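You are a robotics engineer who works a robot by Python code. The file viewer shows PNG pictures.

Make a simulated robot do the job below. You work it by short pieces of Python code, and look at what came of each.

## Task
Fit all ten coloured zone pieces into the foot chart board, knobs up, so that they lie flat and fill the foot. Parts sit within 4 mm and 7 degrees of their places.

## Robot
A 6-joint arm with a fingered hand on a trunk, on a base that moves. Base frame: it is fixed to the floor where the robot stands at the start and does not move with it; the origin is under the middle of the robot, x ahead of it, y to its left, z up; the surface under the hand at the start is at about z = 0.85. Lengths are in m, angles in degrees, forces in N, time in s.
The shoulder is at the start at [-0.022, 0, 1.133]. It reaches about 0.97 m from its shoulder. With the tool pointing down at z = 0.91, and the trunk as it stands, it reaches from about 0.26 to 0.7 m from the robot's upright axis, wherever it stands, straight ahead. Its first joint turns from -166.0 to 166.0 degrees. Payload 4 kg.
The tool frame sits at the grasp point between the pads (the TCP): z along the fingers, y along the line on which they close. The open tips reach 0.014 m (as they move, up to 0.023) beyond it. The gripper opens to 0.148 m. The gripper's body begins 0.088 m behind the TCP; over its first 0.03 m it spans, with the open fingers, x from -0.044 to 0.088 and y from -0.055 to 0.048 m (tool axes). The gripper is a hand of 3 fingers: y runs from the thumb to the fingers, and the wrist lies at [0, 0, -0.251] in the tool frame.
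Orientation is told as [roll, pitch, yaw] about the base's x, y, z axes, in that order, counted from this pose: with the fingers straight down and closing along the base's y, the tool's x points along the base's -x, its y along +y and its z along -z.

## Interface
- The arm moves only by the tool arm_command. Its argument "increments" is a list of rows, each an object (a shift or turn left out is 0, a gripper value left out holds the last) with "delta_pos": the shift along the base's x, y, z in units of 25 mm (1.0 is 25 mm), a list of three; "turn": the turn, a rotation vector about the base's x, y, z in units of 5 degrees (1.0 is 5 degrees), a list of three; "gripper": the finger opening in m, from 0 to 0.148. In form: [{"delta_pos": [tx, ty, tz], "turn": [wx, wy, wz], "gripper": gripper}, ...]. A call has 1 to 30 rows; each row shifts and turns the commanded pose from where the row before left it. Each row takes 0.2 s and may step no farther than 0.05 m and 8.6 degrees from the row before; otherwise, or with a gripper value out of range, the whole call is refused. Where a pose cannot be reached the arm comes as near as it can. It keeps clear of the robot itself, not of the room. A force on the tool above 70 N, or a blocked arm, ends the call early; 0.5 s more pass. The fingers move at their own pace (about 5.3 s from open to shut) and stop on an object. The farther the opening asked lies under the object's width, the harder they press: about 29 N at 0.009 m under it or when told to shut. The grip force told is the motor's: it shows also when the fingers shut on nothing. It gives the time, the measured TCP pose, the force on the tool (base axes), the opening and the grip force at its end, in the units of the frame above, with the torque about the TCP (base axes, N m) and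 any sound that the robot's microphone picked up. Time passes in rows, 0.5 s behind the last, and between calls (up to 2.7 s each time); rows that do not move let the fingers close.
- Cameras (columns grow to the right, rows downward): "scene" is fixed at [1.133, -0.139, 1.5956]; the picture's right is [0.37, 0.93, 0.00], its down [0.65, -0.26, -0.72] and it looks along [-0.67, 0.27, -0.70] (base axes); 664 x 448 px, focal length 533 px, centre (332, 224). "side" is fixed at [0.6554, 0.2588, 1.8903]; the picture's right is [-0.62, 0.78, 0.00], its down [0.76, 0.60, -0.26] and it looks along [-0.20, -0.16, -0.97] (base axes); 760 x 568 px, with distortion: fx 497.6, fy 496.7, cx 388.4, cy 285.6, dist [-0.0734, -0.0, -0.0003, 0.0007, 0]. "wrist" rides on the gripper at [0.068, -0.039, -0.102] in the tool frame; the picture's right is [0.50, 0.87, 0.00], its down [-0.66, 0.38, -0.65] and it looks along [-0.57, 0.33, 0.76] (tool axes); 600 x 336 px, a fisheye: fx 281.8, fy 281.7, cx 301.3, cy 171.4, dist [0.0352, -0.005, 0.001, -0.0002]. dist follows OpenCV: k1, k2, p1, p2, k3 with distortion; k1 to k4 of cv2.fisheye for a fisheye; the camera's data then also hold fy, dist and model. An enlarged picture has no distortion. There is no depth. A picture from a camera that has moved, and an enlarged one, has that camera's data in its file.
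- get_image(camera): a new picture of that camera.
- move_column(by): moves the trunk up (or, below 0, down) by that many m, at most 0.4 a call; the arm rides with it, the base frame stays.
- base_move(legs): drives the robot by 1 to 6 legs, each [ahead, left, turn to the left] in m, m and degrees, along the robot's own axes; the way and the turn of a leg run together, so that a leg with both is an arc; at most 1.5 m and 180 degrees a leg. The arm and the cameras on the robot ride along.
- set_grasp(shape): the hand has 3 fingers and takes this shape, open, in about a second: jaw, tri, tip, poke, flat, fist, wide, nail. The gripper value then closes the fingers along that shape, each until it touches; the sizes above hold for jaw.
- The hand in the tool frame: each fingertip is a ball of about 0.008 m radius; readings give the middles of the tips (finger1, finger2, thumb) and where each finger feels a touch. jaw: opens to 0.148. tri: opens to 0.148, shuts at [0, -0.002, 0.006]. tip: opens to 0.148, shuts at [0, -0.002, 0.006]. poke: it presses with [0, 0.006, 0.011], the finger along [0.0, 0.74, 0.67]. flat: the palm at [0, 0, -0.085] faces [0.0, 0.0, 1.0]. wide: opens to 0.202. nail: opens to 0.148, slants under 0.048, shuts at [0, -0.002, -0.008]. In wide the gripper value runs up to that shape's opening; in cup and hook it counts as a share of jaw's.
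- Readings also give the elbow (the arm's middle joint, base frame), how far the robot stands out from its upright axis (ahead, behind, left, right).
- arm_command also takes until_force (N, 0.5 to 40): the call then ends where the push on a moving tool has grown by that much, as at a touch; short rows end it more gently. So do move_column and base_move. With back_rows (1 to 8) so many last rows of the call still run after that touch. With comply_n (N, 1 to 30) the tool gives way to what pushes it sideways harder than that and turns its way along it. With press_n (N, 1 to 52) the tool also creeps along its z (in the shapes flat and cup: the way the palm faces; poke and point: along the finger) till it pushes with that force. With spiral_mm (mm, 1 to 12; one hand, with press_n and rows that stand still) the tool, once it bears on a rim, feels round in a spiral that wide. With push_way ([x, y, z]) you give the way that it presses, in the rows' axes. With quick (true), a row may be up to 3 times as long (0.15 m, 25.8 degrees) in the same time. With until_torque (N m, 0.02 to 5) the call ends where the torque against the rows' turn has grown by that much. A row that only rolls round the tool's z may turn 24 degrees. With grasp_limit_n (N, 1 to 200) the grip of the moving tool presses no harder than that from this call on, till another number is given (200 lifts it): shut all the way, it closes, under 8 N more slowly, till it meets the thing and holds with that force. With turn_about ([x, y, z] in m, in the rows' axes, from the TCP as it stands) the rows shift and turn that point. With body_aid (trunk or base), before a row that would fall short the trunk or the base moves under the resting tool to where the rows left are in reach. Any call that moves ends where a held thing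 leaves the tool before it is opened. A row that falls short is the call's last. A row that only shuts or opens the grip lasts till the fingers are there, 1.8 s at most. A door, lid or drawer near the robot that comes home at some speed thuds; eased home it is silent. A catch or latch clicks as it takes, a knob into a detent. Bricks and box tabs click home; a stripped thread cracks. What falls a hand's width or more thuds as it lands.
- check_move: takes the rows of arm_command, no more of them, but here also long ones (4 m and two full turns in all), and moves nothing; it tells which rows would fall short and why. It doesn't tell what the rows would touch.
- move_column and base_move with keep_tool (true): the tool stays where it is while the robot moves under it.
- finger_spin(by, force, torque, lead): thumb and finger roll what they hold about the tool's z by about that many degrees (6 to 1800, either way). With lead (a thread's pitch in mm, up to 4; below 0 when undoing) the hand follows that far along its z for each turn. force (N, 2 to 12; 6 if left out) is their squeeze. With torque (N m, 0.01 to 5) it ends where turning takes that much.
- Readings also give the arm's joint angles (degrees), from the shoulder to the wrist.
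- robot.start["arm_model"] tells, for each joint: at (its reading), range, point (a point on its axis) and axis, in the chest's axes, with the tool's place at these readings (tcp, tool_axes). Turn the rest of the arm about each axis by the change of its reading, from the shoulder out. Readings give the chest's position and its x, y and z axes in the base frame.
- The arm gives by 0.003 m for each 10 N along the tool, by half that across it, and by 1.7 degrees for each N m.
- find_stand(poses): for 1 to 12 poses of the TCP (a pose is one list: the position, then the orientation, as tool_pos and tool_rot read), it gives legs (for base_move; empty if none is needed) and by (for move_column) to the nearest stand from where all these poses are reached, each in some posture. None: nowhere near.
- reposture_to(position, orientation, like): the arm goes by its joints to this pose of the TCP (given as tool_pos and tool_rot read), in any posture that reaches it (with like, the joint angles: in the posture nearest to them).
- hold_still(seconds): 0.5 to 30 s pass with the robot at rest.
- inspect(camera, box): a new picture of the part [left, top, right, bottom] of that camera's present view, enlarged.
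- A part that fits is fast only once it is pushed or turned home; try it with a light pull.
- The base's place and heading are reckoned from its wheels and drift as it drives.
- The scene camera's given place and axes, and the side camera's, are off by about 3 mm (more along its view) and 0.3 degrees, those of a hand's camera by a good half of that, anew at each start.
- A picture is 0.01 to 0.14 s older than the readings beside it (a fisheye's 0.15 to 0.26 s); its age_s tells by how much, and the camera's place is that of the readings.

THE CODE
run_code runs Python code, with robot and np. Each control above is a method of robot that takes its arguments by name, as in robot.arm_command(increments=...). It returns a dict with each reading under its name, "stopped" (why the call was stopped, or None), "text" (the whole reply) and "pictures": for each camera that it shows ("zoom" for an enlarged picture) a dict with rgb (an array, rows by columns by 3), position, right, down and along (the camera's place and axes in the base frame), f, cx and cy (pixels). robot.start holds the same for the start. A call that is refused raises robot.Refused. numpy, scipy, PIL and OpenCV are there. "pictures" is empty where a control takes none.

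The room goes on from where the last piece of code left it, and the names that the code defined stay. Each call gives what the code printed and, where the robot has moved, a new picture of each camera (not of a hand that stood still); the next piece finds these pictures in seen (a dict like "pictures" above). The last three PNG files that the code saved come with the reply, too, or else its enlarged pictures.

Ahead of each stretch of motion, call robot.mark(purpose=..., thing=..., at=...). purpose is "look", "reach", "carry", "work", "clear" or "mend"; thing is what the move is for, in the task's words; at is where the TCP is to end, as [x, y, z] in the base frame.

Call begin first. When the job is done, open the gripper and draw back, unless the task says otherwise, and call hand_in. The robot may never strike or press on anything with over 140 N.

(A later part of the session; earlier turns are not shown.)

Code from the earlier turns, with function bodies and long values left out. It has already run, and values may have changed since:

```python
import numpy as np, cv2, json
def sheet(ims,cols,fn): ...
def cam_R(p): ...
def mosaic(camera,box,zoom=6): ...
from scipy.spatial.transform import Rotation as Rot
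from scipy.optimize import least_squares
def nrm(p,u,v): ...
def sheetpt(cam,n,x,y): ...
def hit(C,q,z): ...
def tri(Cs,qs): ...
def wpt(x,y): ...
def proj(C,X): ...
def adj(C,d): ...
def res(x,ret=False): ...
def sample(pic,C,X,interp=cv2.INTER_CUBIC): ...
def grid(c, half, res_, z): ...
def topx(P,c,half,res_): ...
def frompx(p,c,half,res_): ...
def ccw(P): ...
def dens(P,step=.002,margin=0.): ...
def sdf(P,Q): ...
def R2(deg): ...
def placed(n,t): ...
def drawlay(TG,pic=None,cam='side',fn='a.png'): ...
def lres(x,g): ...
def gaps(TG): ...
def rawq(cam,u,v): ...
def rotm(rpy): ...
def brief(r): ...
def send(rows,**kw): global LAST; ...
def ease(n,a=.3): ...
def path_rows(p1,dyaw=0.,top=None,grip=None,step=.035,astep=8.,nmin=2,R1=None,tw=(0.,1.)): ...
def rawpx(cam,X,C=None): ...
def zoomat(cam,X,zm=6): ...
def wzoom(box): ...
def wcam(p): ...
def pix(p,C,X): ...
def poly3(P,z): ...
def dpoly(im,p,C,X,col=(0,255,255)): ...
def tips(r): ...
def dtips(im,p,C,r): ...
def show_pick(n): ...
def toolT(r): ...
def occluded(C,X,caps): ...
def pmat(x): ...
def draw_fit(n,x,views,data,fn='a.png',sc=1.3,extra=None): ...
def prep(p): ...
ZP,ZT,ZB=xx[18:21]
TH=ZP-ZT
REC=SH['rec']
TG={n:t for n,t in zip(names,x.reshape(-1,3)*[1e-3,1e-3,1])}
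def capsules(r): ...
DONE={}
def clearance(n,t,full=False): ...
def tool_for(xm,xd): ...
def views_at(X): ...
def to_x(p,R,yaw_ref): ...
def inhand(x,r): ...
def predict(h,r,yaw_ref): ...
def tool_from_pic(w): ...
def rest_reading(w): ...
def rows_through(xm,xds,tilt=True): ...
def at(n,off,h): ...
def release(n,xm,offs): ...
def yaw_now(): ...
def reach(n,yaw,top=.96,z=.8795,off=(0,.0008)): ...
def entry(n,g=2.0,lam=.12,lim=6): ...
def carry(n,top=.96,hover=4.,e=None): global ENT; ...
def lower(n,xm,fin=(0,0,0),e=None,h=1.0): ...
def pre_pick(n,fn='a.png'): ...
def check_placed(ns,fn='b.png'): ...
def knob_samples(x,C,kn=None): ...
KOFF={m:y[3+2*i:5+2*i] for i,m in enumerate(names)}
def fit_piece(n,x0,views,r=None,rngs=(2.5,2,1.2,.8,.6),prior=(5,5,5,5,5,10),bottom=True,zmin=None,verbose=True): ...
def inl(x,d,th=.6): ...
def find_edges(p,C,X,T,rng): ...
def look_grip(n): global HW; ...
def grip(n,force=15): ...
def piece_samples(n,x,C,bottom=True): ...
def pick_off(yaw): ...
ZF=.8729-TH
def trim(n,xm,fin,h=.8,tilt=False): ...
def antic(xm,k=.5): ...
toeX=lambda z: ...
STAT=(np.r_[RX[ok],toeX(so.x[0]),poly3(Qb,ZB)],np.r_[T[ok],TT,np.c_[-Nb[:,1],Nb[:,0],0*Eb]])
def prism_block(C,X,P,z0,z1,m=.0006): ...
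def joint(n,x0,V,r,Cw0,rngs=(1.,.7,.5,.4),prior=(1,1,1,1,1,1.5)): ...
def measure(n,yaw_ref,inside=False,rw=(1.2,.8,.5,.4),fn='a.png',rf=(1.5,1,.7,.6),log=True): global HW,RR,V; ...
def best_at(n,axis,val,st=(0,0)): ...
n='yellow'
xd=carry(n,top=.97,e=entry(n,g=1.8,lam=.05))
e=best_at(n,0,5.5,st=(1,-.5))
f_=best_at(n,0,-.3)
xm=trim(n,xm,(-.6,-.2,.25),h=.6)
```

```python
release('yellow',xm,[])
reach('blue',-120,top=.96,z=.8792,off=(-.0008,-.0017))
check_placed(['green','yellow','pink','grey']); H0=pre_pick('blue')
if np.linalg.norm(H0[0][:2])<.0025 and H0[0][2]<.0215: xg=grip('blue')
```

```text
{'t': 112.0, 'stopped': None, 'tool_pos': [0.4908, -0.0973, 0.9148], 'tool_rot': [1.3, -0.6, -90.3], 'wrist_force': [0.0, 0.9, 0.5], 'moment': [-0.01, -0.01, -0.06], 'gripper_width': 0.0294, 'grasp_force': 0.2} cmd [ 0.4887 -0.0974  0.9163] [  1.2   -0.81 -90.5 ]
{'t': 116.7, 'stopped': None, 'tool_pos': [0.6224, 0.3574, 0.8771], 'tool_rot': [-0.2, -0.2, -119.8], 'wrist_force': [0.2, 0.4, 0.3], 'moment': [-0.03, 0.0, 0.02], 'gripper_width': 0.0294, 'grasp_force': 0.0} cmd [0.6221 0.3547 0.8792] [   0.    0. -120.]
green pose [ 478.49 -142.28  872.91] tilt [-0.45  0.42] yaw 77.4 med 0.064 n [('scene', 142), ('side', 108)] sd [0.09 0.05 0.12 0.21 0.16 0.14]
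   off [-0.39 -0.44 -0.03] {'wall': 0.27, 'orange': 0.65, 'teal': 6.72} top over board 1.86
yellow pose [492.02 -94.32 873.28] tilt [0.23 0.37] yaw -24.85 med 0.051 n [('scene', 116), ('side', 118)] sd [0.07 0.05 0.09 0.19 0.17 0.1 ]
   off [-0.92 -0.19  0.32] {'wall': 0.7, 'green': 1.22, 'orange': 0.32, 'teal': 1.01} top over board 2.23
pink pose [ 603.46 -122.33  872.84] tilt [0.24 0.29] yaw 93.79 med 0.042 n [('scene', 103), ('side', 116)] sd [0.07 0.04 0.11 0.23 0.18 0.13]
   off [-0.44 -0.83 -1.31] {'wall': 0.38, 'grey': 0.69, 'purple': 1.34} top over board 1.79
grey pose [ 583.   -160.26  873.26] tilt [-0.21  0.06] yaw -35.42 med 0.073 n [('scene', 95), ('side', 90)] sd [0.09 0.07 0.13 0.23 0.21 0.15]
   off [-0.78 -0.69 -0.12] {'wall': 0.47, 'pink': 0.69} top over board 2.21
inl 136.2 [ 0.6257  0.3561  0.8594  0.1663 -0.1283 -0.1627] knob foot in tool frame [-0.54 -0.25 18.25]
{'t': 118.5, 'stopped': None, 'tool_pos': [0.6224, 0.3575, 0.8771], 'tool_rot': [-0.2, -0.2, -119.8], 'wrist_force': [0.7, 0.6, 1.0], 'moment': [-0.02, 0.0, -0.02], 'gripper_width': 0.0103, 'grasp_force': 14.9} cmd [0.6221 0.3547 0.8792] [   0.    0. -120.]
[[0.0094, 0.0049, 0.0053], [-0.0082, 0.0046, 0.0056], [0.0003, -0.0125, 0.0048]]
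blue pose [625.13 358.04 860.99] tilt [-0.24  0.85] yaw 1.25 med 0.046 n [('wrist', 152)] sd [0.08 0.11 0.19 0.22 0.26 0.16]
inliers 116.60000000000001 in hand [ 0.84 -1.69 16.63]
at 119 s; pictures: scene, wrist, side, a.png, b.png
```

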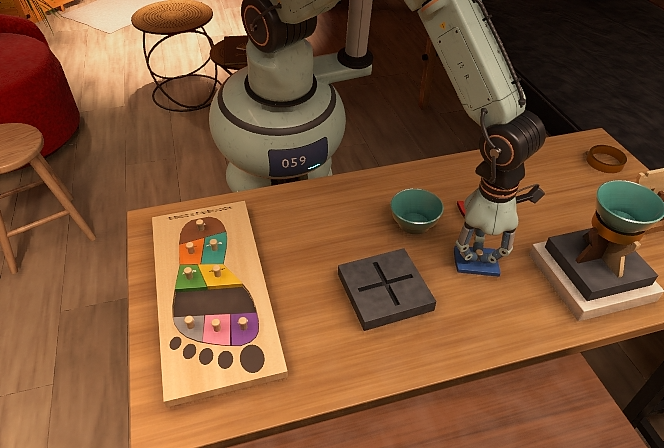

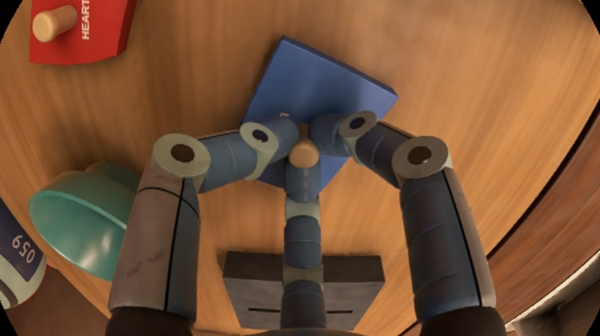

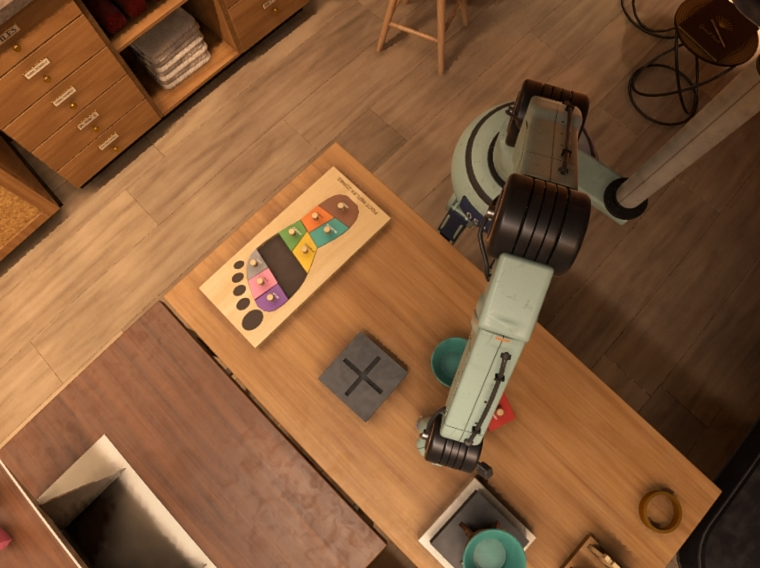

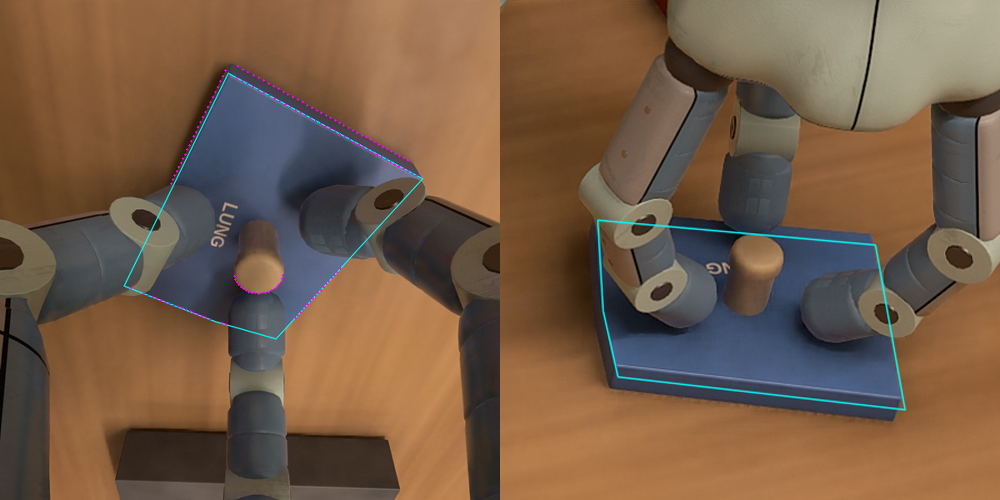

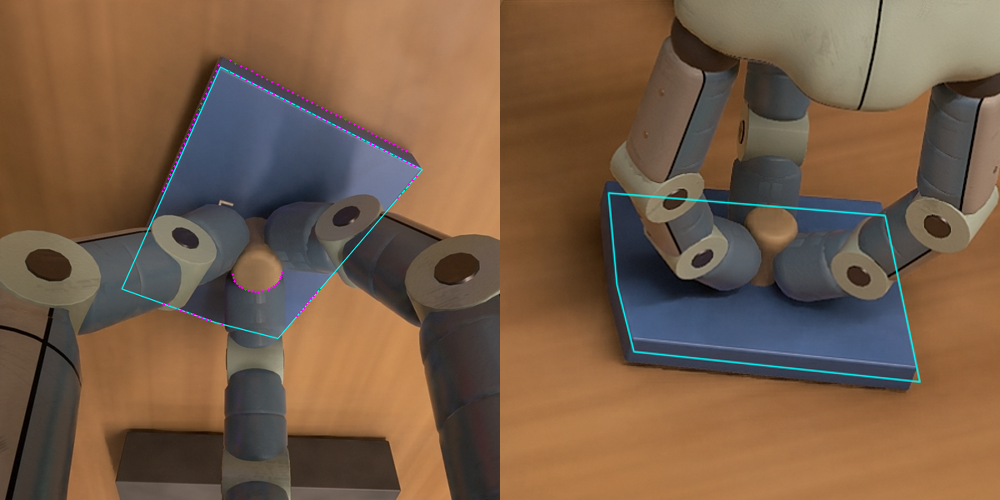

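```python
n='blue'; BIAS=np.array([.0022,.0016,0])
for v in(0,5,10): best_at(n,1,v,st=(.28*v,0))
e=best_at(n,1,2.0,st=(.5,0))
xd=carry(n,top=.965,e=e); xm=measure(n,xd[5])
```

```text
[-0.446   0.     -0.0845] {'wall': 0.72, 'green': 0.85, 'grey': 0.92, 'pink': 0.72, 'yellow': 1.37}
[0.9586 5.     0.0001] {'wall': 5.75, 'green': 0.9, 'grey': 1.09, 'pink': 0.9, 'yellow': 1.34}
[ 2.444 10.     0.   ] {'green': 0.98, 'grey': 1.17, 'pink': 0.98, 'yellow': 1.41}
[0.0673 2.     0.    ] {'wall': 2.74, 'green': 0.86, 'grey': 1.05, 'pink': 0.86, 'yellow': 1.29}
entry [0.0673 2.     0.    ] {'wall': 2.74, 'green': 0.86, 'grey': 1.05, 'pink': 0.86, 'yellow': 1.29}
{'t': 123.3, 'stopped': None, 'tool_pos': [0.5355, -0.1412, 0.9024], 'tool_rot': [0.6, 0.5, -107.7], 'wrist_force': [0.6, -0.1, -0.7], 'moment': [-0.01, -0.04, 0.02], 'gripper_width': 0.0102, 'grasp_force': 15.0} cmd [ 0.5348 -0.1425  0.9034] [   0.7     0.41 -107.98]
joint [ 536.31 -138.61  887.65] tilt [0.15 0.62] yaw 14.44 med 0.037 [('scene', 169), ('side', 82), ('wrist', 151)] [25] sd [0.13 0.06 0.16 0.2  0.15 0.12]
moved in hand [ 0.1   0.14  0.1  -0.11  0.26  1.1 ] joint-fixed [ 0.66  0.04  0.74 -0.36 -0.04  0.17] seen-cmd [2.52 2.42 0.75 0.26 0.37 0.21]
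off target [0.49 2.96 1.31] {'wall': 3.17, 'green': 0.72, 'grey': 0.13, 'pink': 1.05, 'yellow': 0.68} over floor 14.75
at 123 s; pictures: scene, wrist, side, a.png
```

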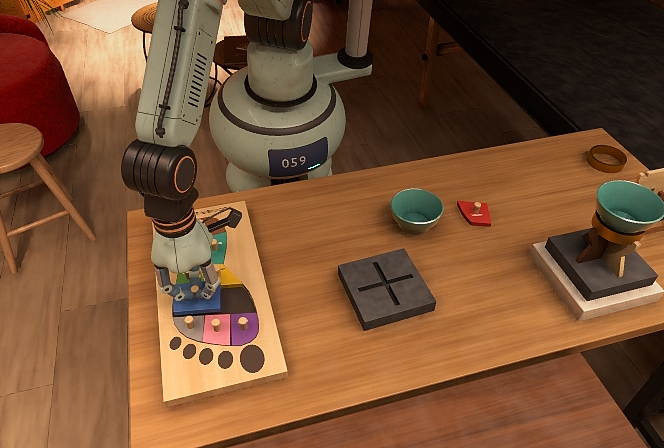

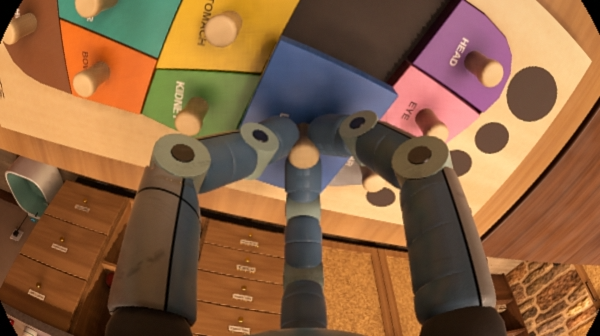

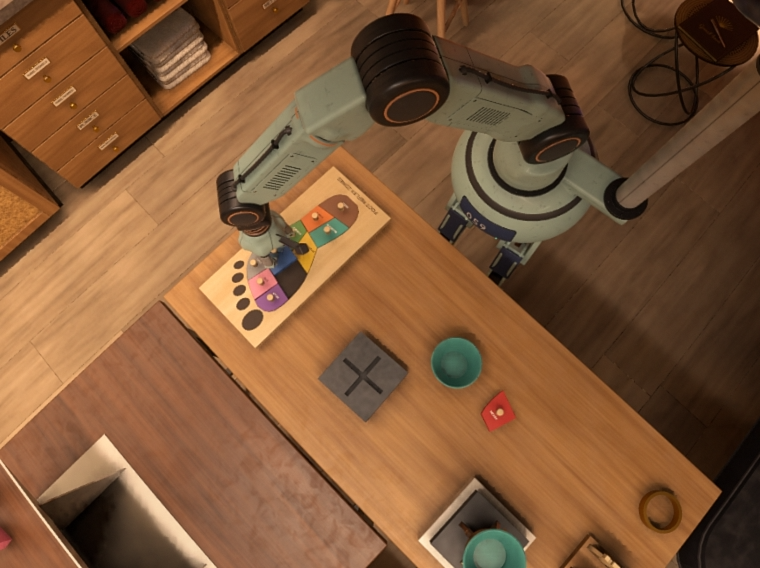

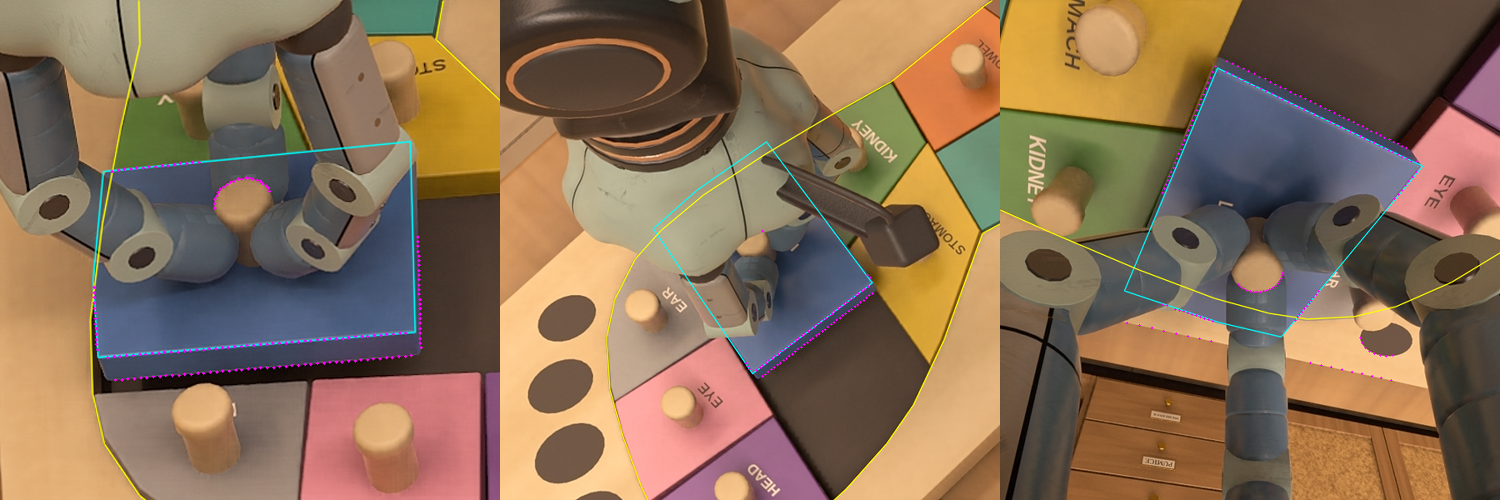

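```python
def joint(n,x0,V,r,Cw0,rngs=(1.,.7,.5,.4),prior=(1,1,1,1,1,1.5)):
    fc,bc=capsules(r); S=np.array([1e-3]*3+[1]*3); d=np.zeros(12); piv=x0[:3]
    p_,R_=toolT(r); bc=bc+[(p_+R_@[.035,-.02,-.13],p_+R_@[.075,-.043,-.112],.016)]
    def camw(d):
        dR=Rot.from_rotvec(np.radians(d[9:])).as_matrix(); return (piv+dR@(Cw0[0]-piv)+d[6:9]*1e-3,Cw0[1]@dR.T)
    knd={m:(np.r_[t[:2],.875],np.r_[t[:2],.89],.0085) for m,t in DONE.items() if m!=n}; kn=list(knd.values())
    for rng in rngs:
        x=x0+d[:6]*S; R=pmat(x); data=[]; st=[]
        for nm,p,C in V:
            if nm=='wrist': C=camw(d)
            Q,T,wt=piece_samples(n,x,C); X=Q@R.T+x[:3]; oc=([] if nm=='wrist' else bc)+kn; me=[(x[:3],x[:3]+R@[0,0,.017],.0085)]
            vis=~occluded(C,X,fc+oc+me)
            t=(ZB-X[:,2])/(C[0][2]-X[:,2]); vis&=(t<0)|(sdf(REC,X[:,:2]+(C[0][:2]-X[:,:2])*t[:,None])<-.0008)
            for m,tm in DONE.items():
                if m!=n: vis&=~prism_block(C,X,placed(m,tm),ZF,ZF+TH,.0008)|(Q[:,2]>-.001)
            Qk,Tk=knob_samples(x,C); Qk=Qk+np.r_[KOFF[n],0]; vk=~occluded(C,Qk@R.T+x[:3],[(a_,b_,rad-.002) for a_,b_,rad in fc]+oc)
            Q=np.r_[Q[vis],Qk[vk]]; T=np.r_[T[vis],Tk[vk]]; wt=np.r_[wt[vis],.6*np.ones(vk.sum())]
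            if len(Q)>1:
                U,nn,ok,sc=find_edges(p,C,Q@R.T+x[:3],T@R.T,rng); data.append((nm,p,C,Q[ok],U[ok],nn[ok],wt[ok]/sc[ok]))
            if nm=='wrist':
                X,T=STAT; v=~occluded(C,X,kn)
                for m,tm in DONE.items():
                    if m!=n: v&=~prism_block(C,X,placed(m,tm),ZF,ZF+TH,.001)
                Xs,Ts=[X[v]],[T[v]]
                for m,tm in DONE.items():
                    if m==n: continue
                    xm_=np.r_[tm[:2],ZF+TH,0,0,tm[2]]; Rm=pmat(xm_); Q,T,wt=piece_samples(m,xm_,C,False); Q,T=Q[wt==1][::2],T[wt==1][::2]
                    X=Q@Rm.T+xm_[:3]; v=~occluded(C,X,kn); Xs.append(X[v]); Ts.append((T@Rm.T)[v])
                    Q,T=knob_samples(xm_,C); X=(Q+np.r_[KOFF[m],0])@Rm.T+xm_[:3]; v=~occluded(C,X,[c for k,c in knd.items() if k!=m]); Xs.append(X[v][::2]); Ts.append((T@Rm.T)[v][::2])
                X,T=np.concatenate(Xs),np.concatenate(Ts); u=pix(p,C,X); v=(((X-C[0])@C[1].T)[:,2]>.02)&(u>5).all(1)&(u<595).all(1); X,T=X[v],T[v]
                v=~occluded(C,X,[(a_,b_,rad+.001) for a_,b_,rad in fc]+me)&~prism_block(C,X,placed(n,x[[0,1,5]]),x[2]-TH,x[2],.0015)
                if v.sum()>1:
                    U,nn,ok,sc=find_edges(p,C,X[v],T[v],rng*1.3); st.append((p,X[v][ok],U[ok],nn[ok],1/sc[ok]))
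        fs=max(.12,rng/4)
        def f(d):
            y=x0+d[:6]*S; R=pmat(y); Cw=camw(d)
            e=np.concatenate([((pix(p,Cw if nm=='wrist' else C,Q@R.T+y[:3])-U)*nn).sum(1)*w_ for nm,p,C,Q,U,nn,w_ in data]+[((pix(p,Cw,X)-U)*nn).sum(1)*w_ for p,X,U,nn,w_ in st])
            return np.r_[np.sign(e)*fs*np.sqrt(np.log1p((e/fs)**2)),.3*d/np.r_[prior,prior]]
        so=least_squares(f,d); d=so.x
    x=x0+d[:6]*S; sd=np.sqrt(np.diag(np.linalg.inv(so.jac.T@so.jac)))*.3
    print('joint',(x[:3]*1000).round(2),'tilt',x[3:5].round(2),'yaw',round(x[5],2),'med',round(float(np.median(np.abs(so.fun))),3),[(q[0],len(q[3])) for q in data],[len(q[1]) for q in st],'sd',sd[:6].round(2))
    return x,camw(d),data+[('wrist',p,None,X,U) for p,X,U,nn,w_ in st]
BIAS=np.array([.0025,.0022,.0005]); xm=measure(n,xd[5],log=False)
```

```text
joint [ 536.31 -138.65  887.68] tilt [0.02 0.69] yaw 14.6 med 0.04 [('scene', 169), ('side', 82), ('wrist', 149)] [72] sd [0.1  0.05 0.13 0.19 0.15 0.1 ]
moved in hand [ 0.01 -0.   -0.    0.01  0.03 -0.  ] joint-fixed [ 0.64 -0.01  0.74 -0.49  0.02  0.31] seen-cmd [2.51 2.38 0.79 0.12 0.4  0.37]
off target [0.49 2.91 1.47] {'wall': 3.05, 'green': 0.7, 'grey': 0.02, 'pink': 1.08, 'yellow': 0.59} over floor 14.78
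at 123 s; pictures: a.png
```

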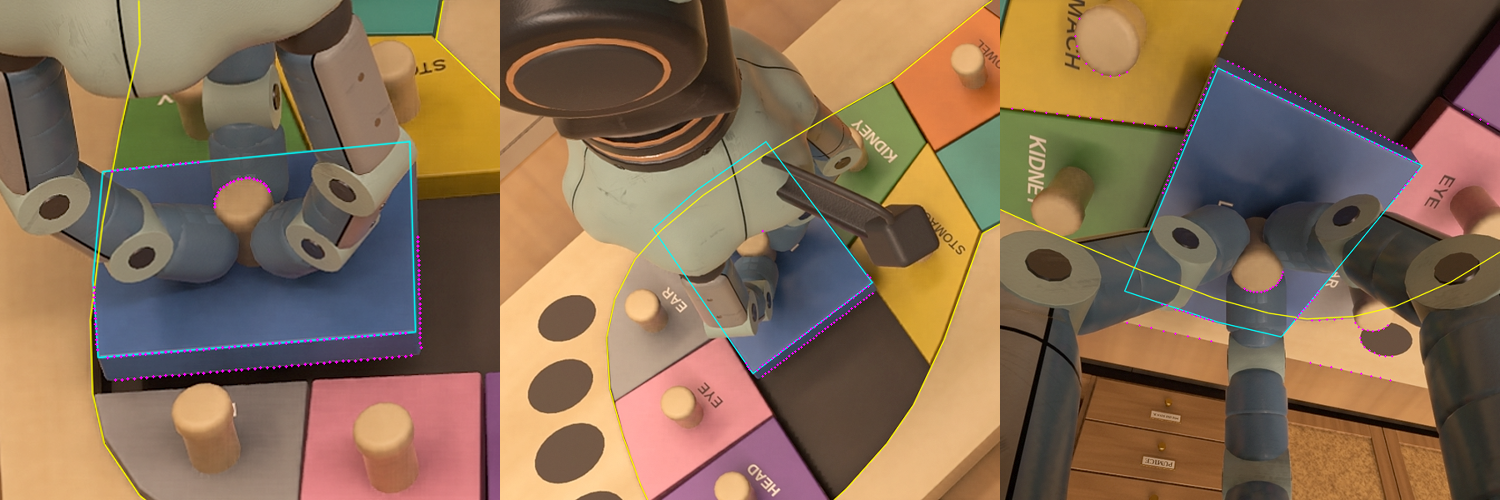

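```python
xm=trim(n,xm,(.3,2.8,0),h=10.7,tilt=True)
if min(clearance(n,xm[[0,1,5]]).values())>.25:
    lower(n,xm,fin=(-.5,-.25,0),e=(.2,2.4,0),h=.8); xm=measure(n,xm[5],inside=True)
```

```text
{'t': 123.9, 'stopped': None, 'tool_pos': [0.5373, -0.1413, 0.8974], 'tool_rot': [1.2, 0.5, -109.2], 'wrist_force': [-0.2, 0.0, -0.2], 'moment': [0.01, 0.03, -0.01], 'gripper_width': 0.0101, 'grasp_force': 15.5} cmd [ 0.5343 -0.1426  0.8993] [   1.36    0.6  -109.44]
joint [ 535.47 -139.27  883.02] tilt [0.65 0.58] yaw 12.71 med 0.04 [('scene', 164), ('side', 80), ('wrist', 144)] [71] sd [0.11 0.05 0.14 0.19 0.14 0.11]
moved in hand [ 0.11 -0.02 -0.47  0.66  0.85 -0.52] joint-fixed [ 0.12 -0.02  0.13 -0.05  0.05  0.02] seen-cmd [1.8  1.82 0.71 0.11 0.13 0.47]
off target [-0.35  2.29 -0.42] {'wall': 2.91, 'green': 0.09, 'grey': 1.43, 'pink': 1.23, 'yellow': 0.92} over floor 10.12
at 124 s; pictures: scene, wrist, side, a.png
```

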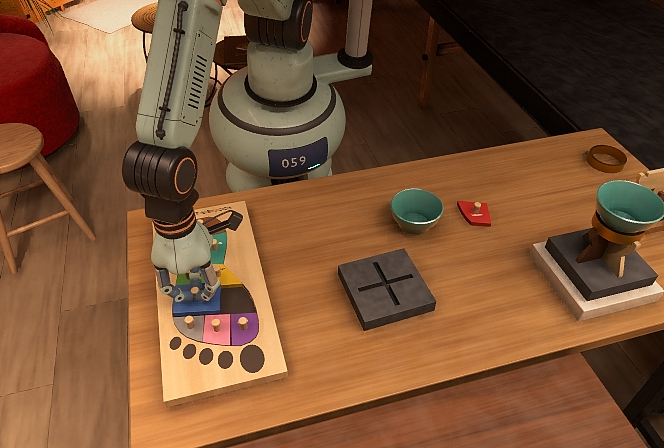

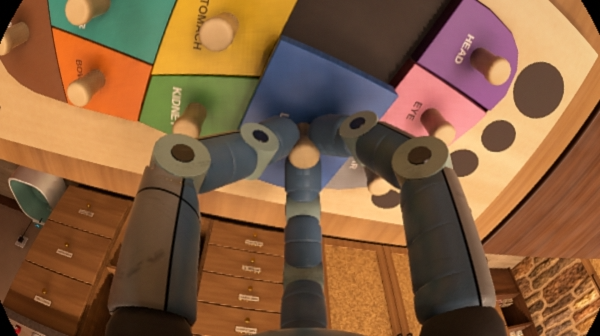

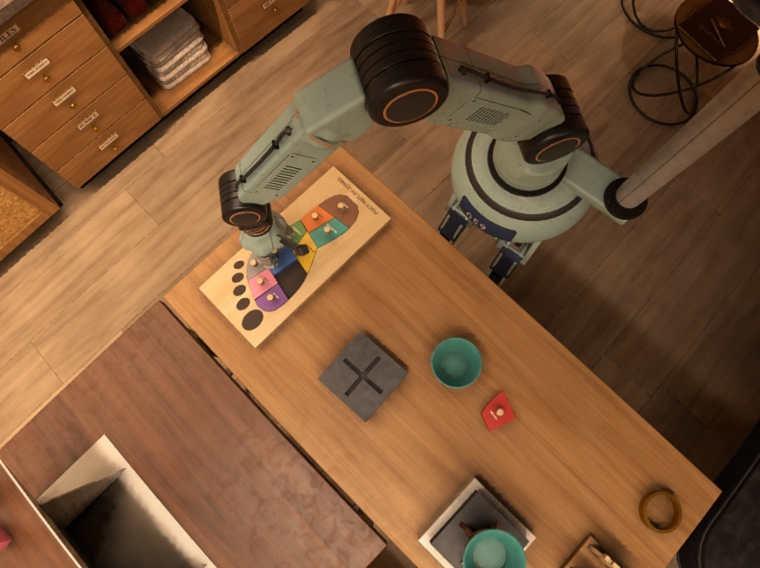

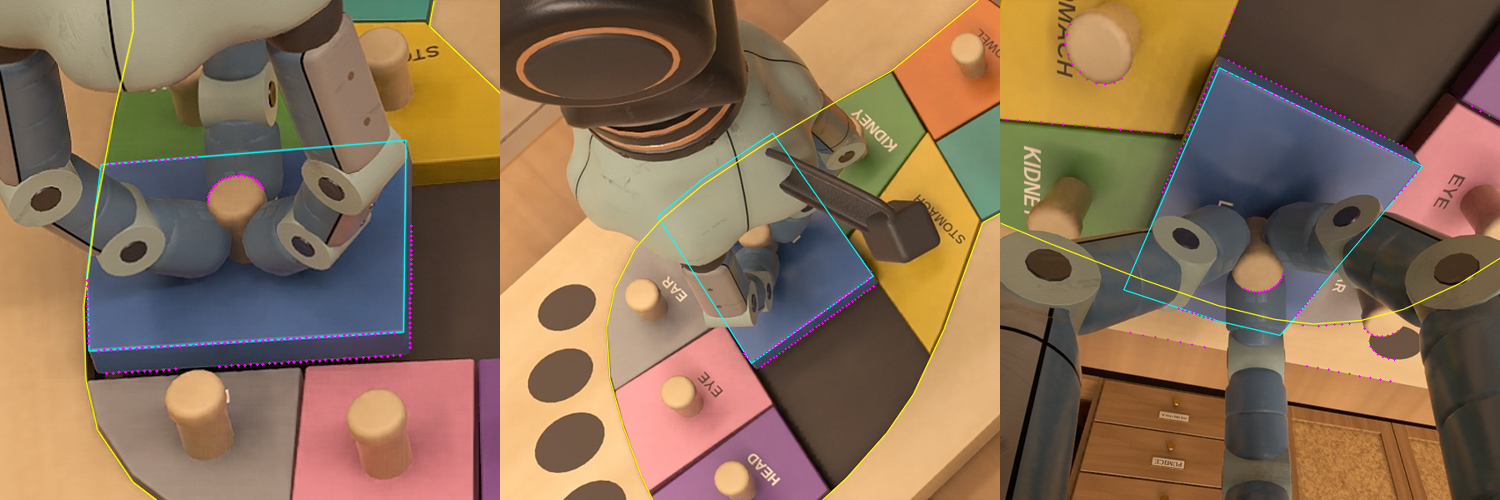

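```python
xa=xm.copy(); xa[3:5]*=.6
send(rows_through(xa,[at(n,(.25,2.4,0),10.1),at(n,(.25,2.4,0),8),at(n,(.1,1.9,0),4.5),at(n,(-.25,.7,0),2),at(n,(-.45,-.25,0),.8)]),until_force=6)
BIAS=np.array([.0021,.002,.0005]); xm=measure(n,xm[5],inside=True)
```

```text
{'t': 125.1, 'stopped': None, 'tool_pos': [0.5347, -0.1434, 0.8892], 'tool_rot': [1.5, 0.5, -108.8], 'wrist_force': [1.4, -0.9, 0.1], 'moment': [0.0, 0.01, -0.04], 'gripper_width': 0.0101, 'grasp_force': 15.3} cmd [ 0.5342 -0.145   0.89  ] [   1.82    0.35 -109.01]
joint [ 534.42 -141.15  873.99] tilt [0.57 0.06] yaw 13.03 med 0.043 [('scene', 117), ('side', 83), ('wrist', 124)] [55] sd [0.11 0.06 0.15 0.18 0.15 0.11]
moved in hand [-0.19  0.17  0.6   0.17 -0.88  0.75] joint-fixed [-0.06  0.13 -0.11  0.38  0.06 -0.17] seen-cmd [ 1.02  2.33  0.4   0.26  0.84 -0.39]
off target [-1.4   0.41 -0.11] {'wall': 0.82, 'green': -0.19, 'grey': 1.94, 'pink': 1.75, 'yellow': 0.34} over floor 1.09
at 125 s; pictures: scene, wrist, side, a.png
```

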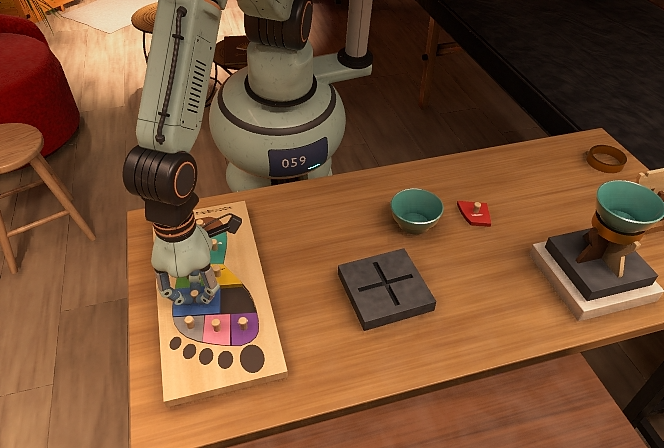

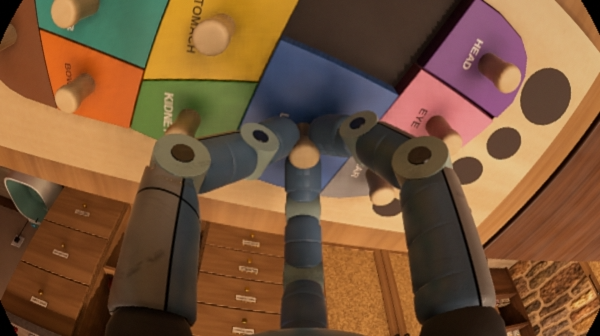

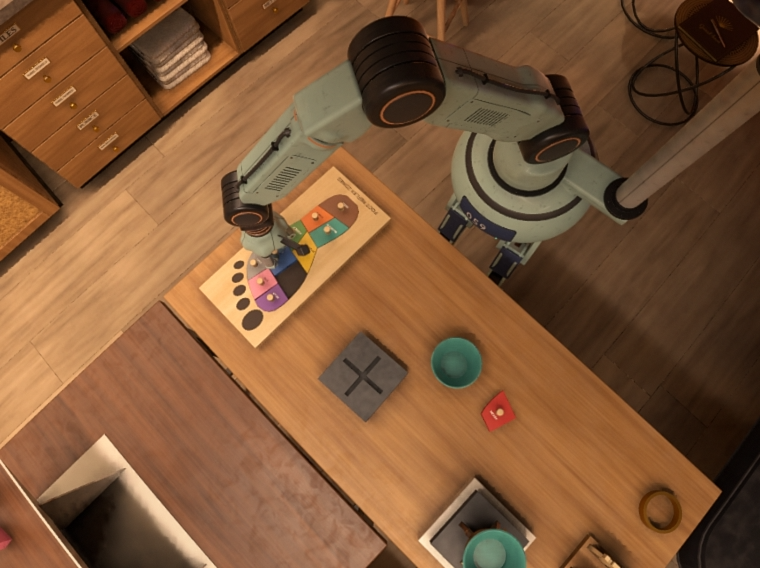

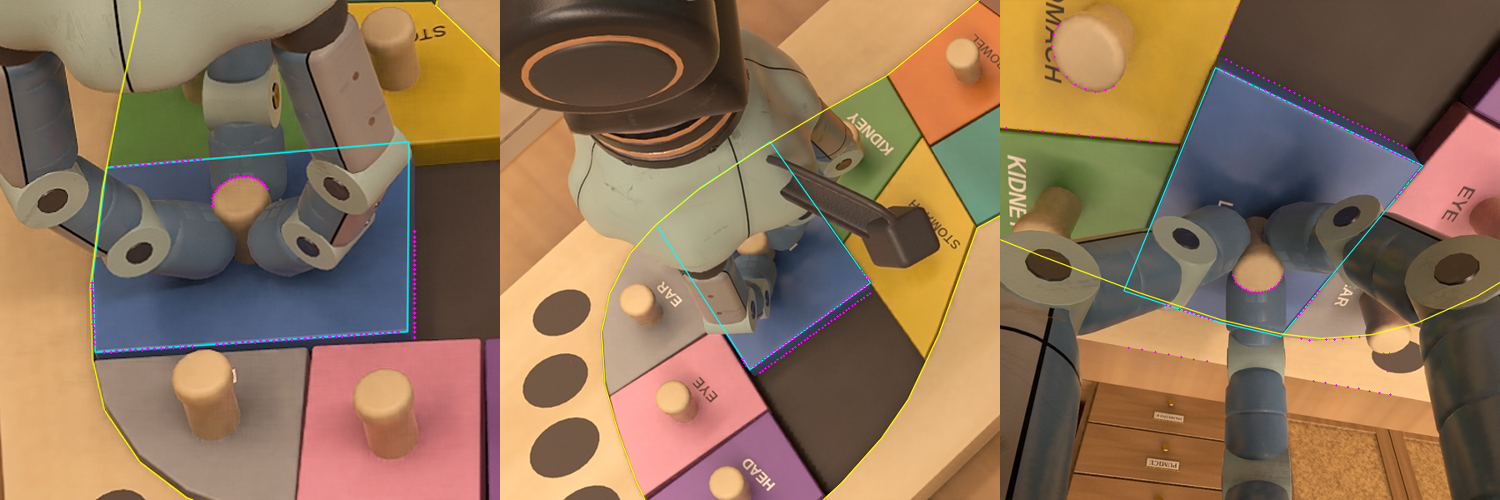

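```python
xm=trim(n,xm,(-.6,-.45,0),h=.6)
```

```text
{'t': 125.5, 'stopped': None, 'tool_pos': [0.5368, -0.144, 0.8877], 'tool_rot': [1.5, 0.5, -108.8], 'wrist_force': [-0.1, 0.8, -0.6], 'moment': [-0.03, 0.03, -0.01], 'gripper_width': 0.0101, 'grasp_force': 15.2} cmd [ 0.535  -0.1459  0.8895] [   1.82    0.35 -108.91]
joint [ 536.17 -141.86  873.35] tilt [0.12 0.69] yaw 13.11 med 0.049 [('scene', 110), ('side', 84), ('wrist', 130)] [74] sd [0.12 0.06 0.14 0.19 0.17 0.11]
moved in hand [ 0.09  0.12  0.22  0.09 -0.65 -0.17] joint-fixed [ 0.63 -0.07  0.26  0.1   0.91 -0.05] seen-cmd [ 1.87  2.37  0.02 -0.28  2.13 -0.24]
off target [ 0.35 -0.3  -0.02] {'wall': 0.44, 'green': 1.74, 'grey': 0.08, 'pink': -0.11, 'yellow': 2.2} over floor 0.45
at 126 s; pictures: scene, wrist, side, a.png
```

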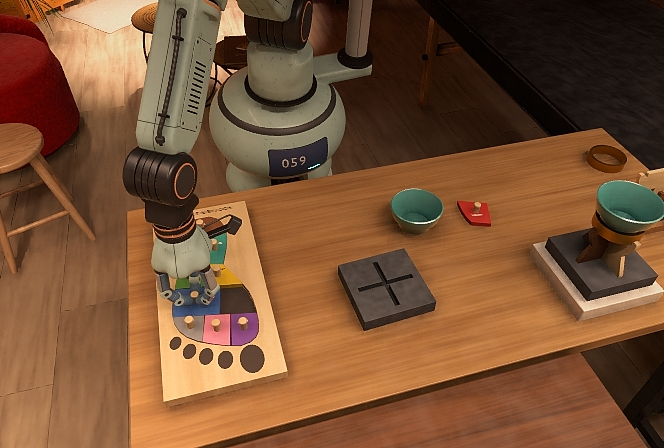

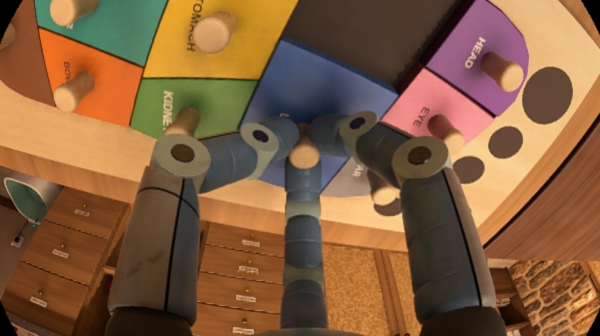

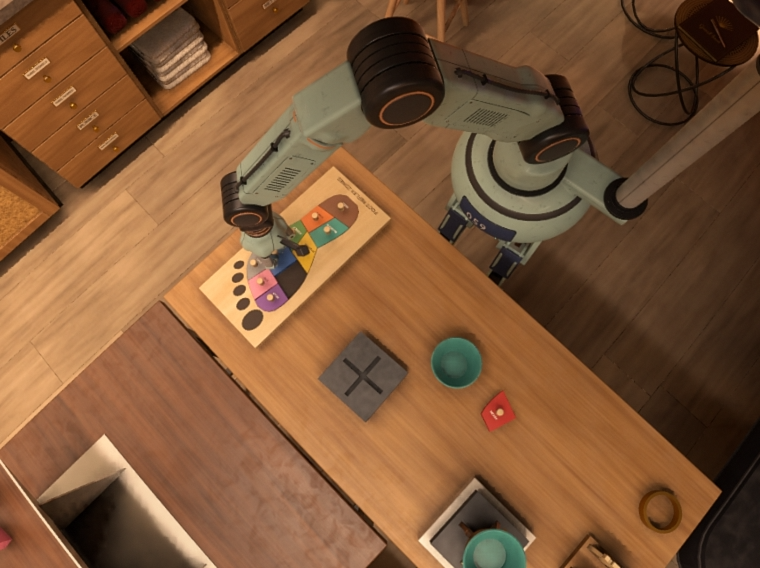

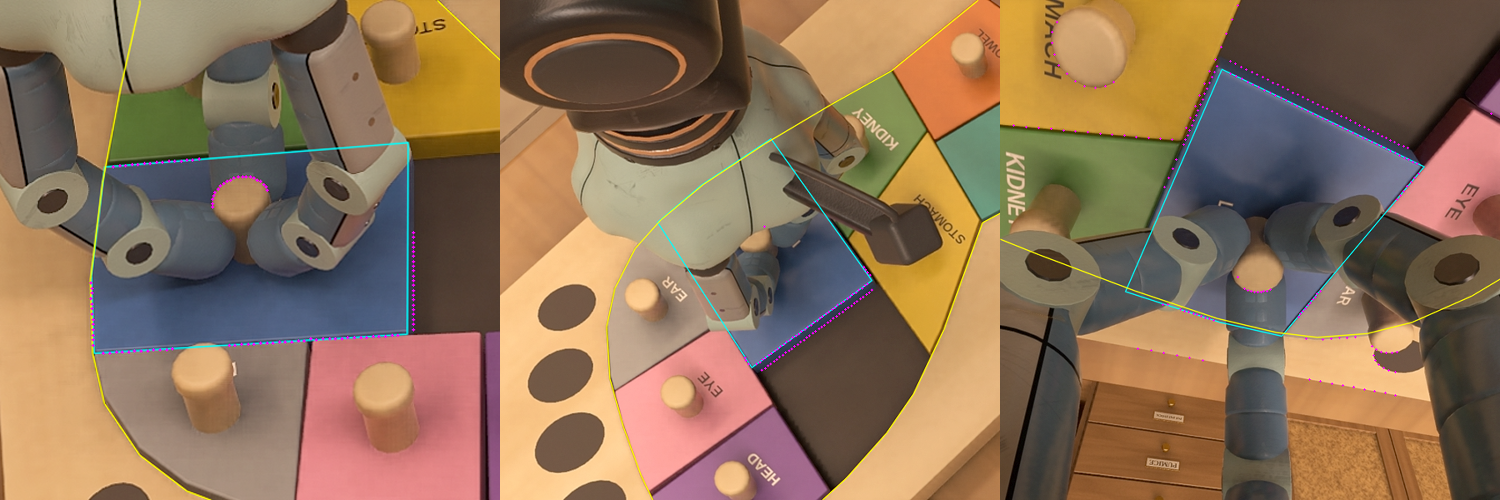

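```python
release('blue',xm,[])
reach('red',-50,top=.975,z=.8792,off=(-.001,-.0022))
check_placed(['green','yellow','pink','grey','purple','blue']); H0=pre_pick('red')
if np.linalg.norm(H0[0][:2])<.0025 and H0[0][2]<.0215: xg=grip('red')
n='red'; e=entry(n,lam=.01); print(e,clearance(n,TG[n]+e*[1e-3,1e-3,1]))
```

```text
{'t': 127.3, 'stopped': None, 'tool_pos': [0.536, -0.144, 0.9156], 'tool_rot': [1.6, 0.4, -108.8], 'wrist_force': [0.0, 0.2, 0.2], 'moment': [-0.03, 0.01, 0.01], 'gripper_width': 0.0272, 'grasp_force': 0.0} cmd [ 0.535  -0.1459  0.917 ] [   1.82    0.35 -108.91]
{'t': 132.7, 'stopped': None, 'tool_pos': [0.508, 0.4281, 0.8772], 'tool_rot': [0.0, 0.0, -50.1], 'wrist_force': [0.0, -0.2, 0.9], 'moment': [0.0, 0.01, 0.02], 'gripper_width': 0.0279, 'grasp_force': 0.1} cmd [0.5082 0.4271 0.8792] [  0.   0. -50.]
green pose [ 477.91 -142.1   872.97] tilt [-0.05  0.23] yaw 77.71 med 0.058 n [('scene', 142), ('side', 87)] sd [0.08 0.05 0.12 0.21 0.16 0.14]
   off [-0.94 -0.3   0.13] {'wall': 0.29, 'orange': 0.06, 'teal': 6.6, 'yellow': 1.09} top over board 1.92
yellow pose [492.02 -94.31 873.28] tilt [0.22 0.35] yaw -24.84 med 0.048 n [('scene', 116), ('side', 118)] sd [0.07 0.05 0.09 0.19 0.17 0.1 ]
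   off [-0.93 -0.17  0.33] {'wall': 0.67, 'green': 1.1, 'orange': 0.32, 'teal': 1.01} top over board 2.24
pink pose [ 603.82 -122.35  872.79] tilt [0.29 0.32] yaw 94.61 med 0.037 n [('scene', 103), ('side', 116)] sd [0.08 0.04 0.12 0.22 0.17 0.13]
   off [-0.04 -0.86 -0.46] {'wall': 0.17, 'grey': 1.1, 'purple': 1.65} top over board 1.74
grey pose [ 583.61 -160.28  873.23] tilt [-0.3  0. ] yaw -35.37 med 0.056 n [('scene', 84), ('side', 90)] sd [0.09 0.07 0.13 0.22 0.21 0.15]
   off [-0.12 -0.71  0.07] {'wall': 0.36, 'pink': 0.82} top over board 2.18
purple pose [616.76 -81.66 873.16] tilt [-0.07  0.18] yaw -55.05 med 0.051 n [('scene', 116), ('side', 89)] sd [0.1  0.04 0.16 0.21 0.2  0.14]
   off [ 0.39 -0.15  0.02] {'wall': 0.58, 'pink': 1.68} top over board 2.11
blue pose [ 536.46 -142.1   872.99] tilt [0.32 0.57] yaw 13.17 med 0.055 n [('scene', 142), ('side', 188)] sd [0.05 0.05 0.1  0.13 0.14 0.09]
   off [ 0.56 -0.53  0.13] {'wall': 0.26, 'green': 2.61, 'grey': 0.42, 'pink': 0.38, 'yellow': 2.43} top over board 1.94
inl 106.2 [0.5098 0.4289 0.8592 0.0784 0.0001 0.0039] knob foot in tool frame [ 0.07 -0.29 19.01]
{'t': 134.3, 'stopped': None, 'tool_pos': [0.508, 0.428, 0.8774], 'tool_rot': [0.0, 0.0, -50.1], 'wrist_force': [-0.6, 0.8, -0.1], 'moment': [0.03, -0.01, 0.0], 'gripper_width': 0.0104, 'grasp_force': 14.9} cmd [0.5082 0.4271 0.8792] [  0.   0. -50.]
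[[0.0105, 0.006, 0.0045], [-0.0102, 0.0045, 0.0049], [0.0, -0.0102, 0.0057]]
red pose [508.77 429.49 862.7 ] tilt [1.03 0.76] yaw 0.47 med 0.031 n [('wrist', 135)] sd [0.12 0.06 0.18 0.3  0.21 0.13]
inliers 108.2 in hand [ 1.2  -0.55 15.72]
[ 0.1002 -0.1105 -0.5333] {'wall': 0.98, 'pink': 1.29, 'purple': 0.98, 'yellow': 1.43, 'blue': 0.98}
at 134 s; pictures: scene, wrist, side, a.png, b.png
```

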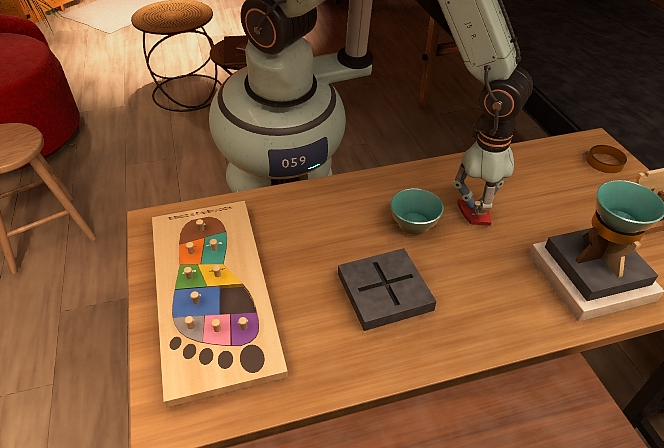

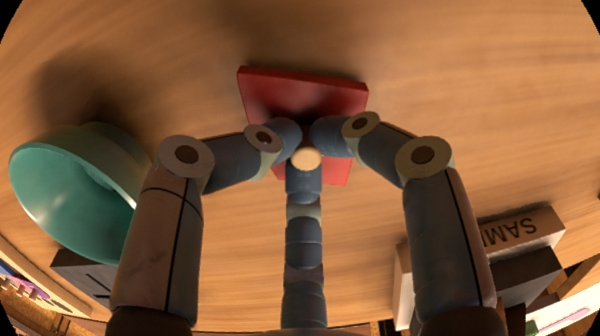

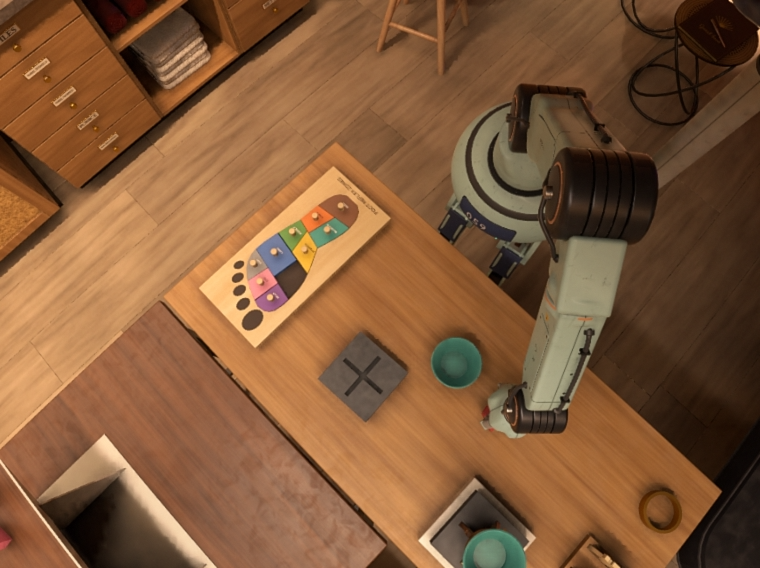

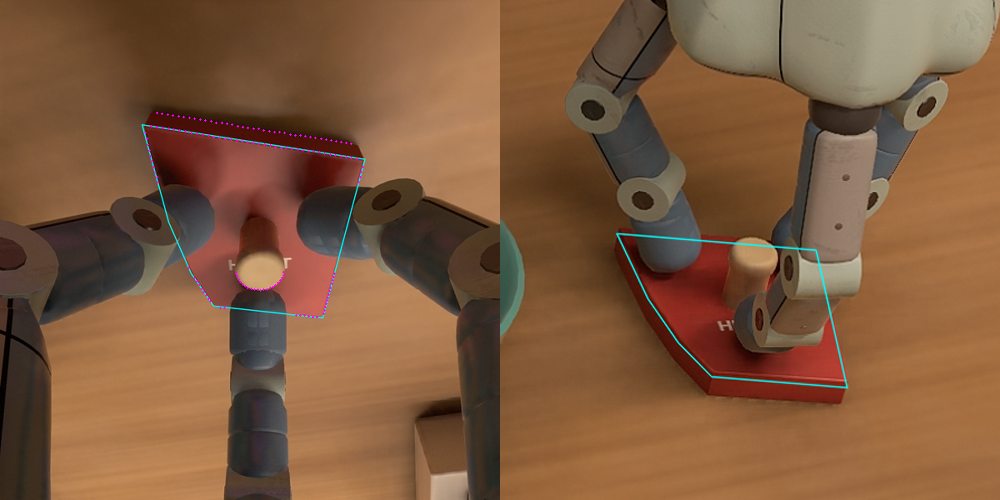

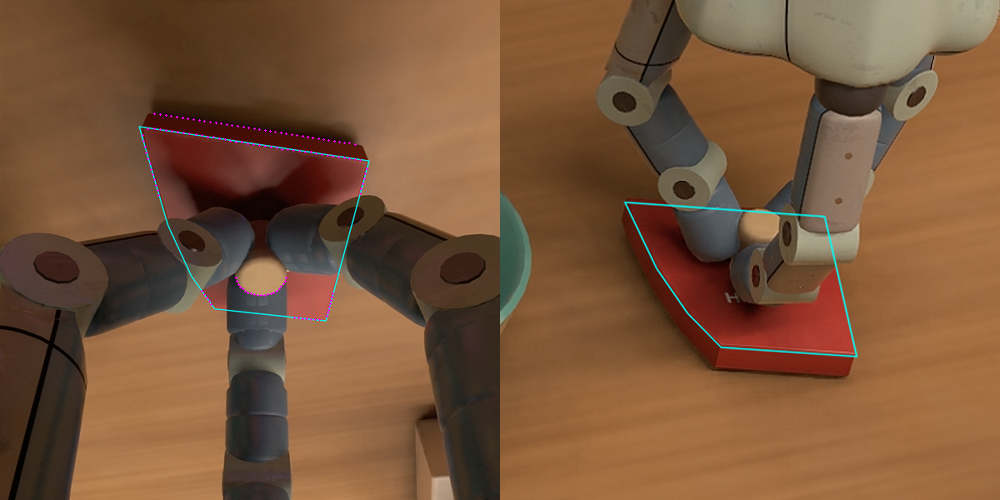

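```python
BIAS=np.array([0,.002,.0002])
xd=carry(n,top=.985,e=e+[0,0,-.8]); xm=measure(n,xd[5],rf=(2.5,1.5,1,.7,.6))
```

```text
entry [ 0.1002 -0.1105 -1.3333] {'wall': 0.72, 'pink': 1.4, 'purple': 0.49, 'yellow': 1.06, 'blue': 0.61}
{'t': 140.5, 'stopped': None, 'tool_pos': [0.5571, -0.0803, 0.8994], 'tool_rot': [0.2, -1.5, 139.8], 'wrist_force': [0.7, 0.6, -0.9], 'moment': [-0.01, -0.03, -0.01], 'gripper_width': 0.0103, 'grasp_force': 14.9} cmd [ 0.5557 -0.0809  0.9023] [  0.19  -1.31 139.67]
joint [554.68 -78.67 885.2 ] tilt [0.35 1.1 ] yaw -169.4 med 0.063 [('scene', 103), ('side', 50), ('wrist', 116)] [189] sd [0.12 0.06 0.17 0.32 0.21 0.15]
moved in hand [ 0.07 -0.04  0.01  0.6  -0.59 -0.3 ] joint-fixed [-1.56  0.02 -1.46 -0.24  1.16  0.45] seen-cmd [-2.08  2.42 -1.41 -0.25  1.68  0.75]
off target [-1.9   0.27 -0.89] {'wall': -0.04, 'pink': 3.36, 'purple': 2.79, 'yellow': -0.77, 'blue': 0.71} over floor 12.3
at 141 s; pictures: scene, wrist, side, a.png
```

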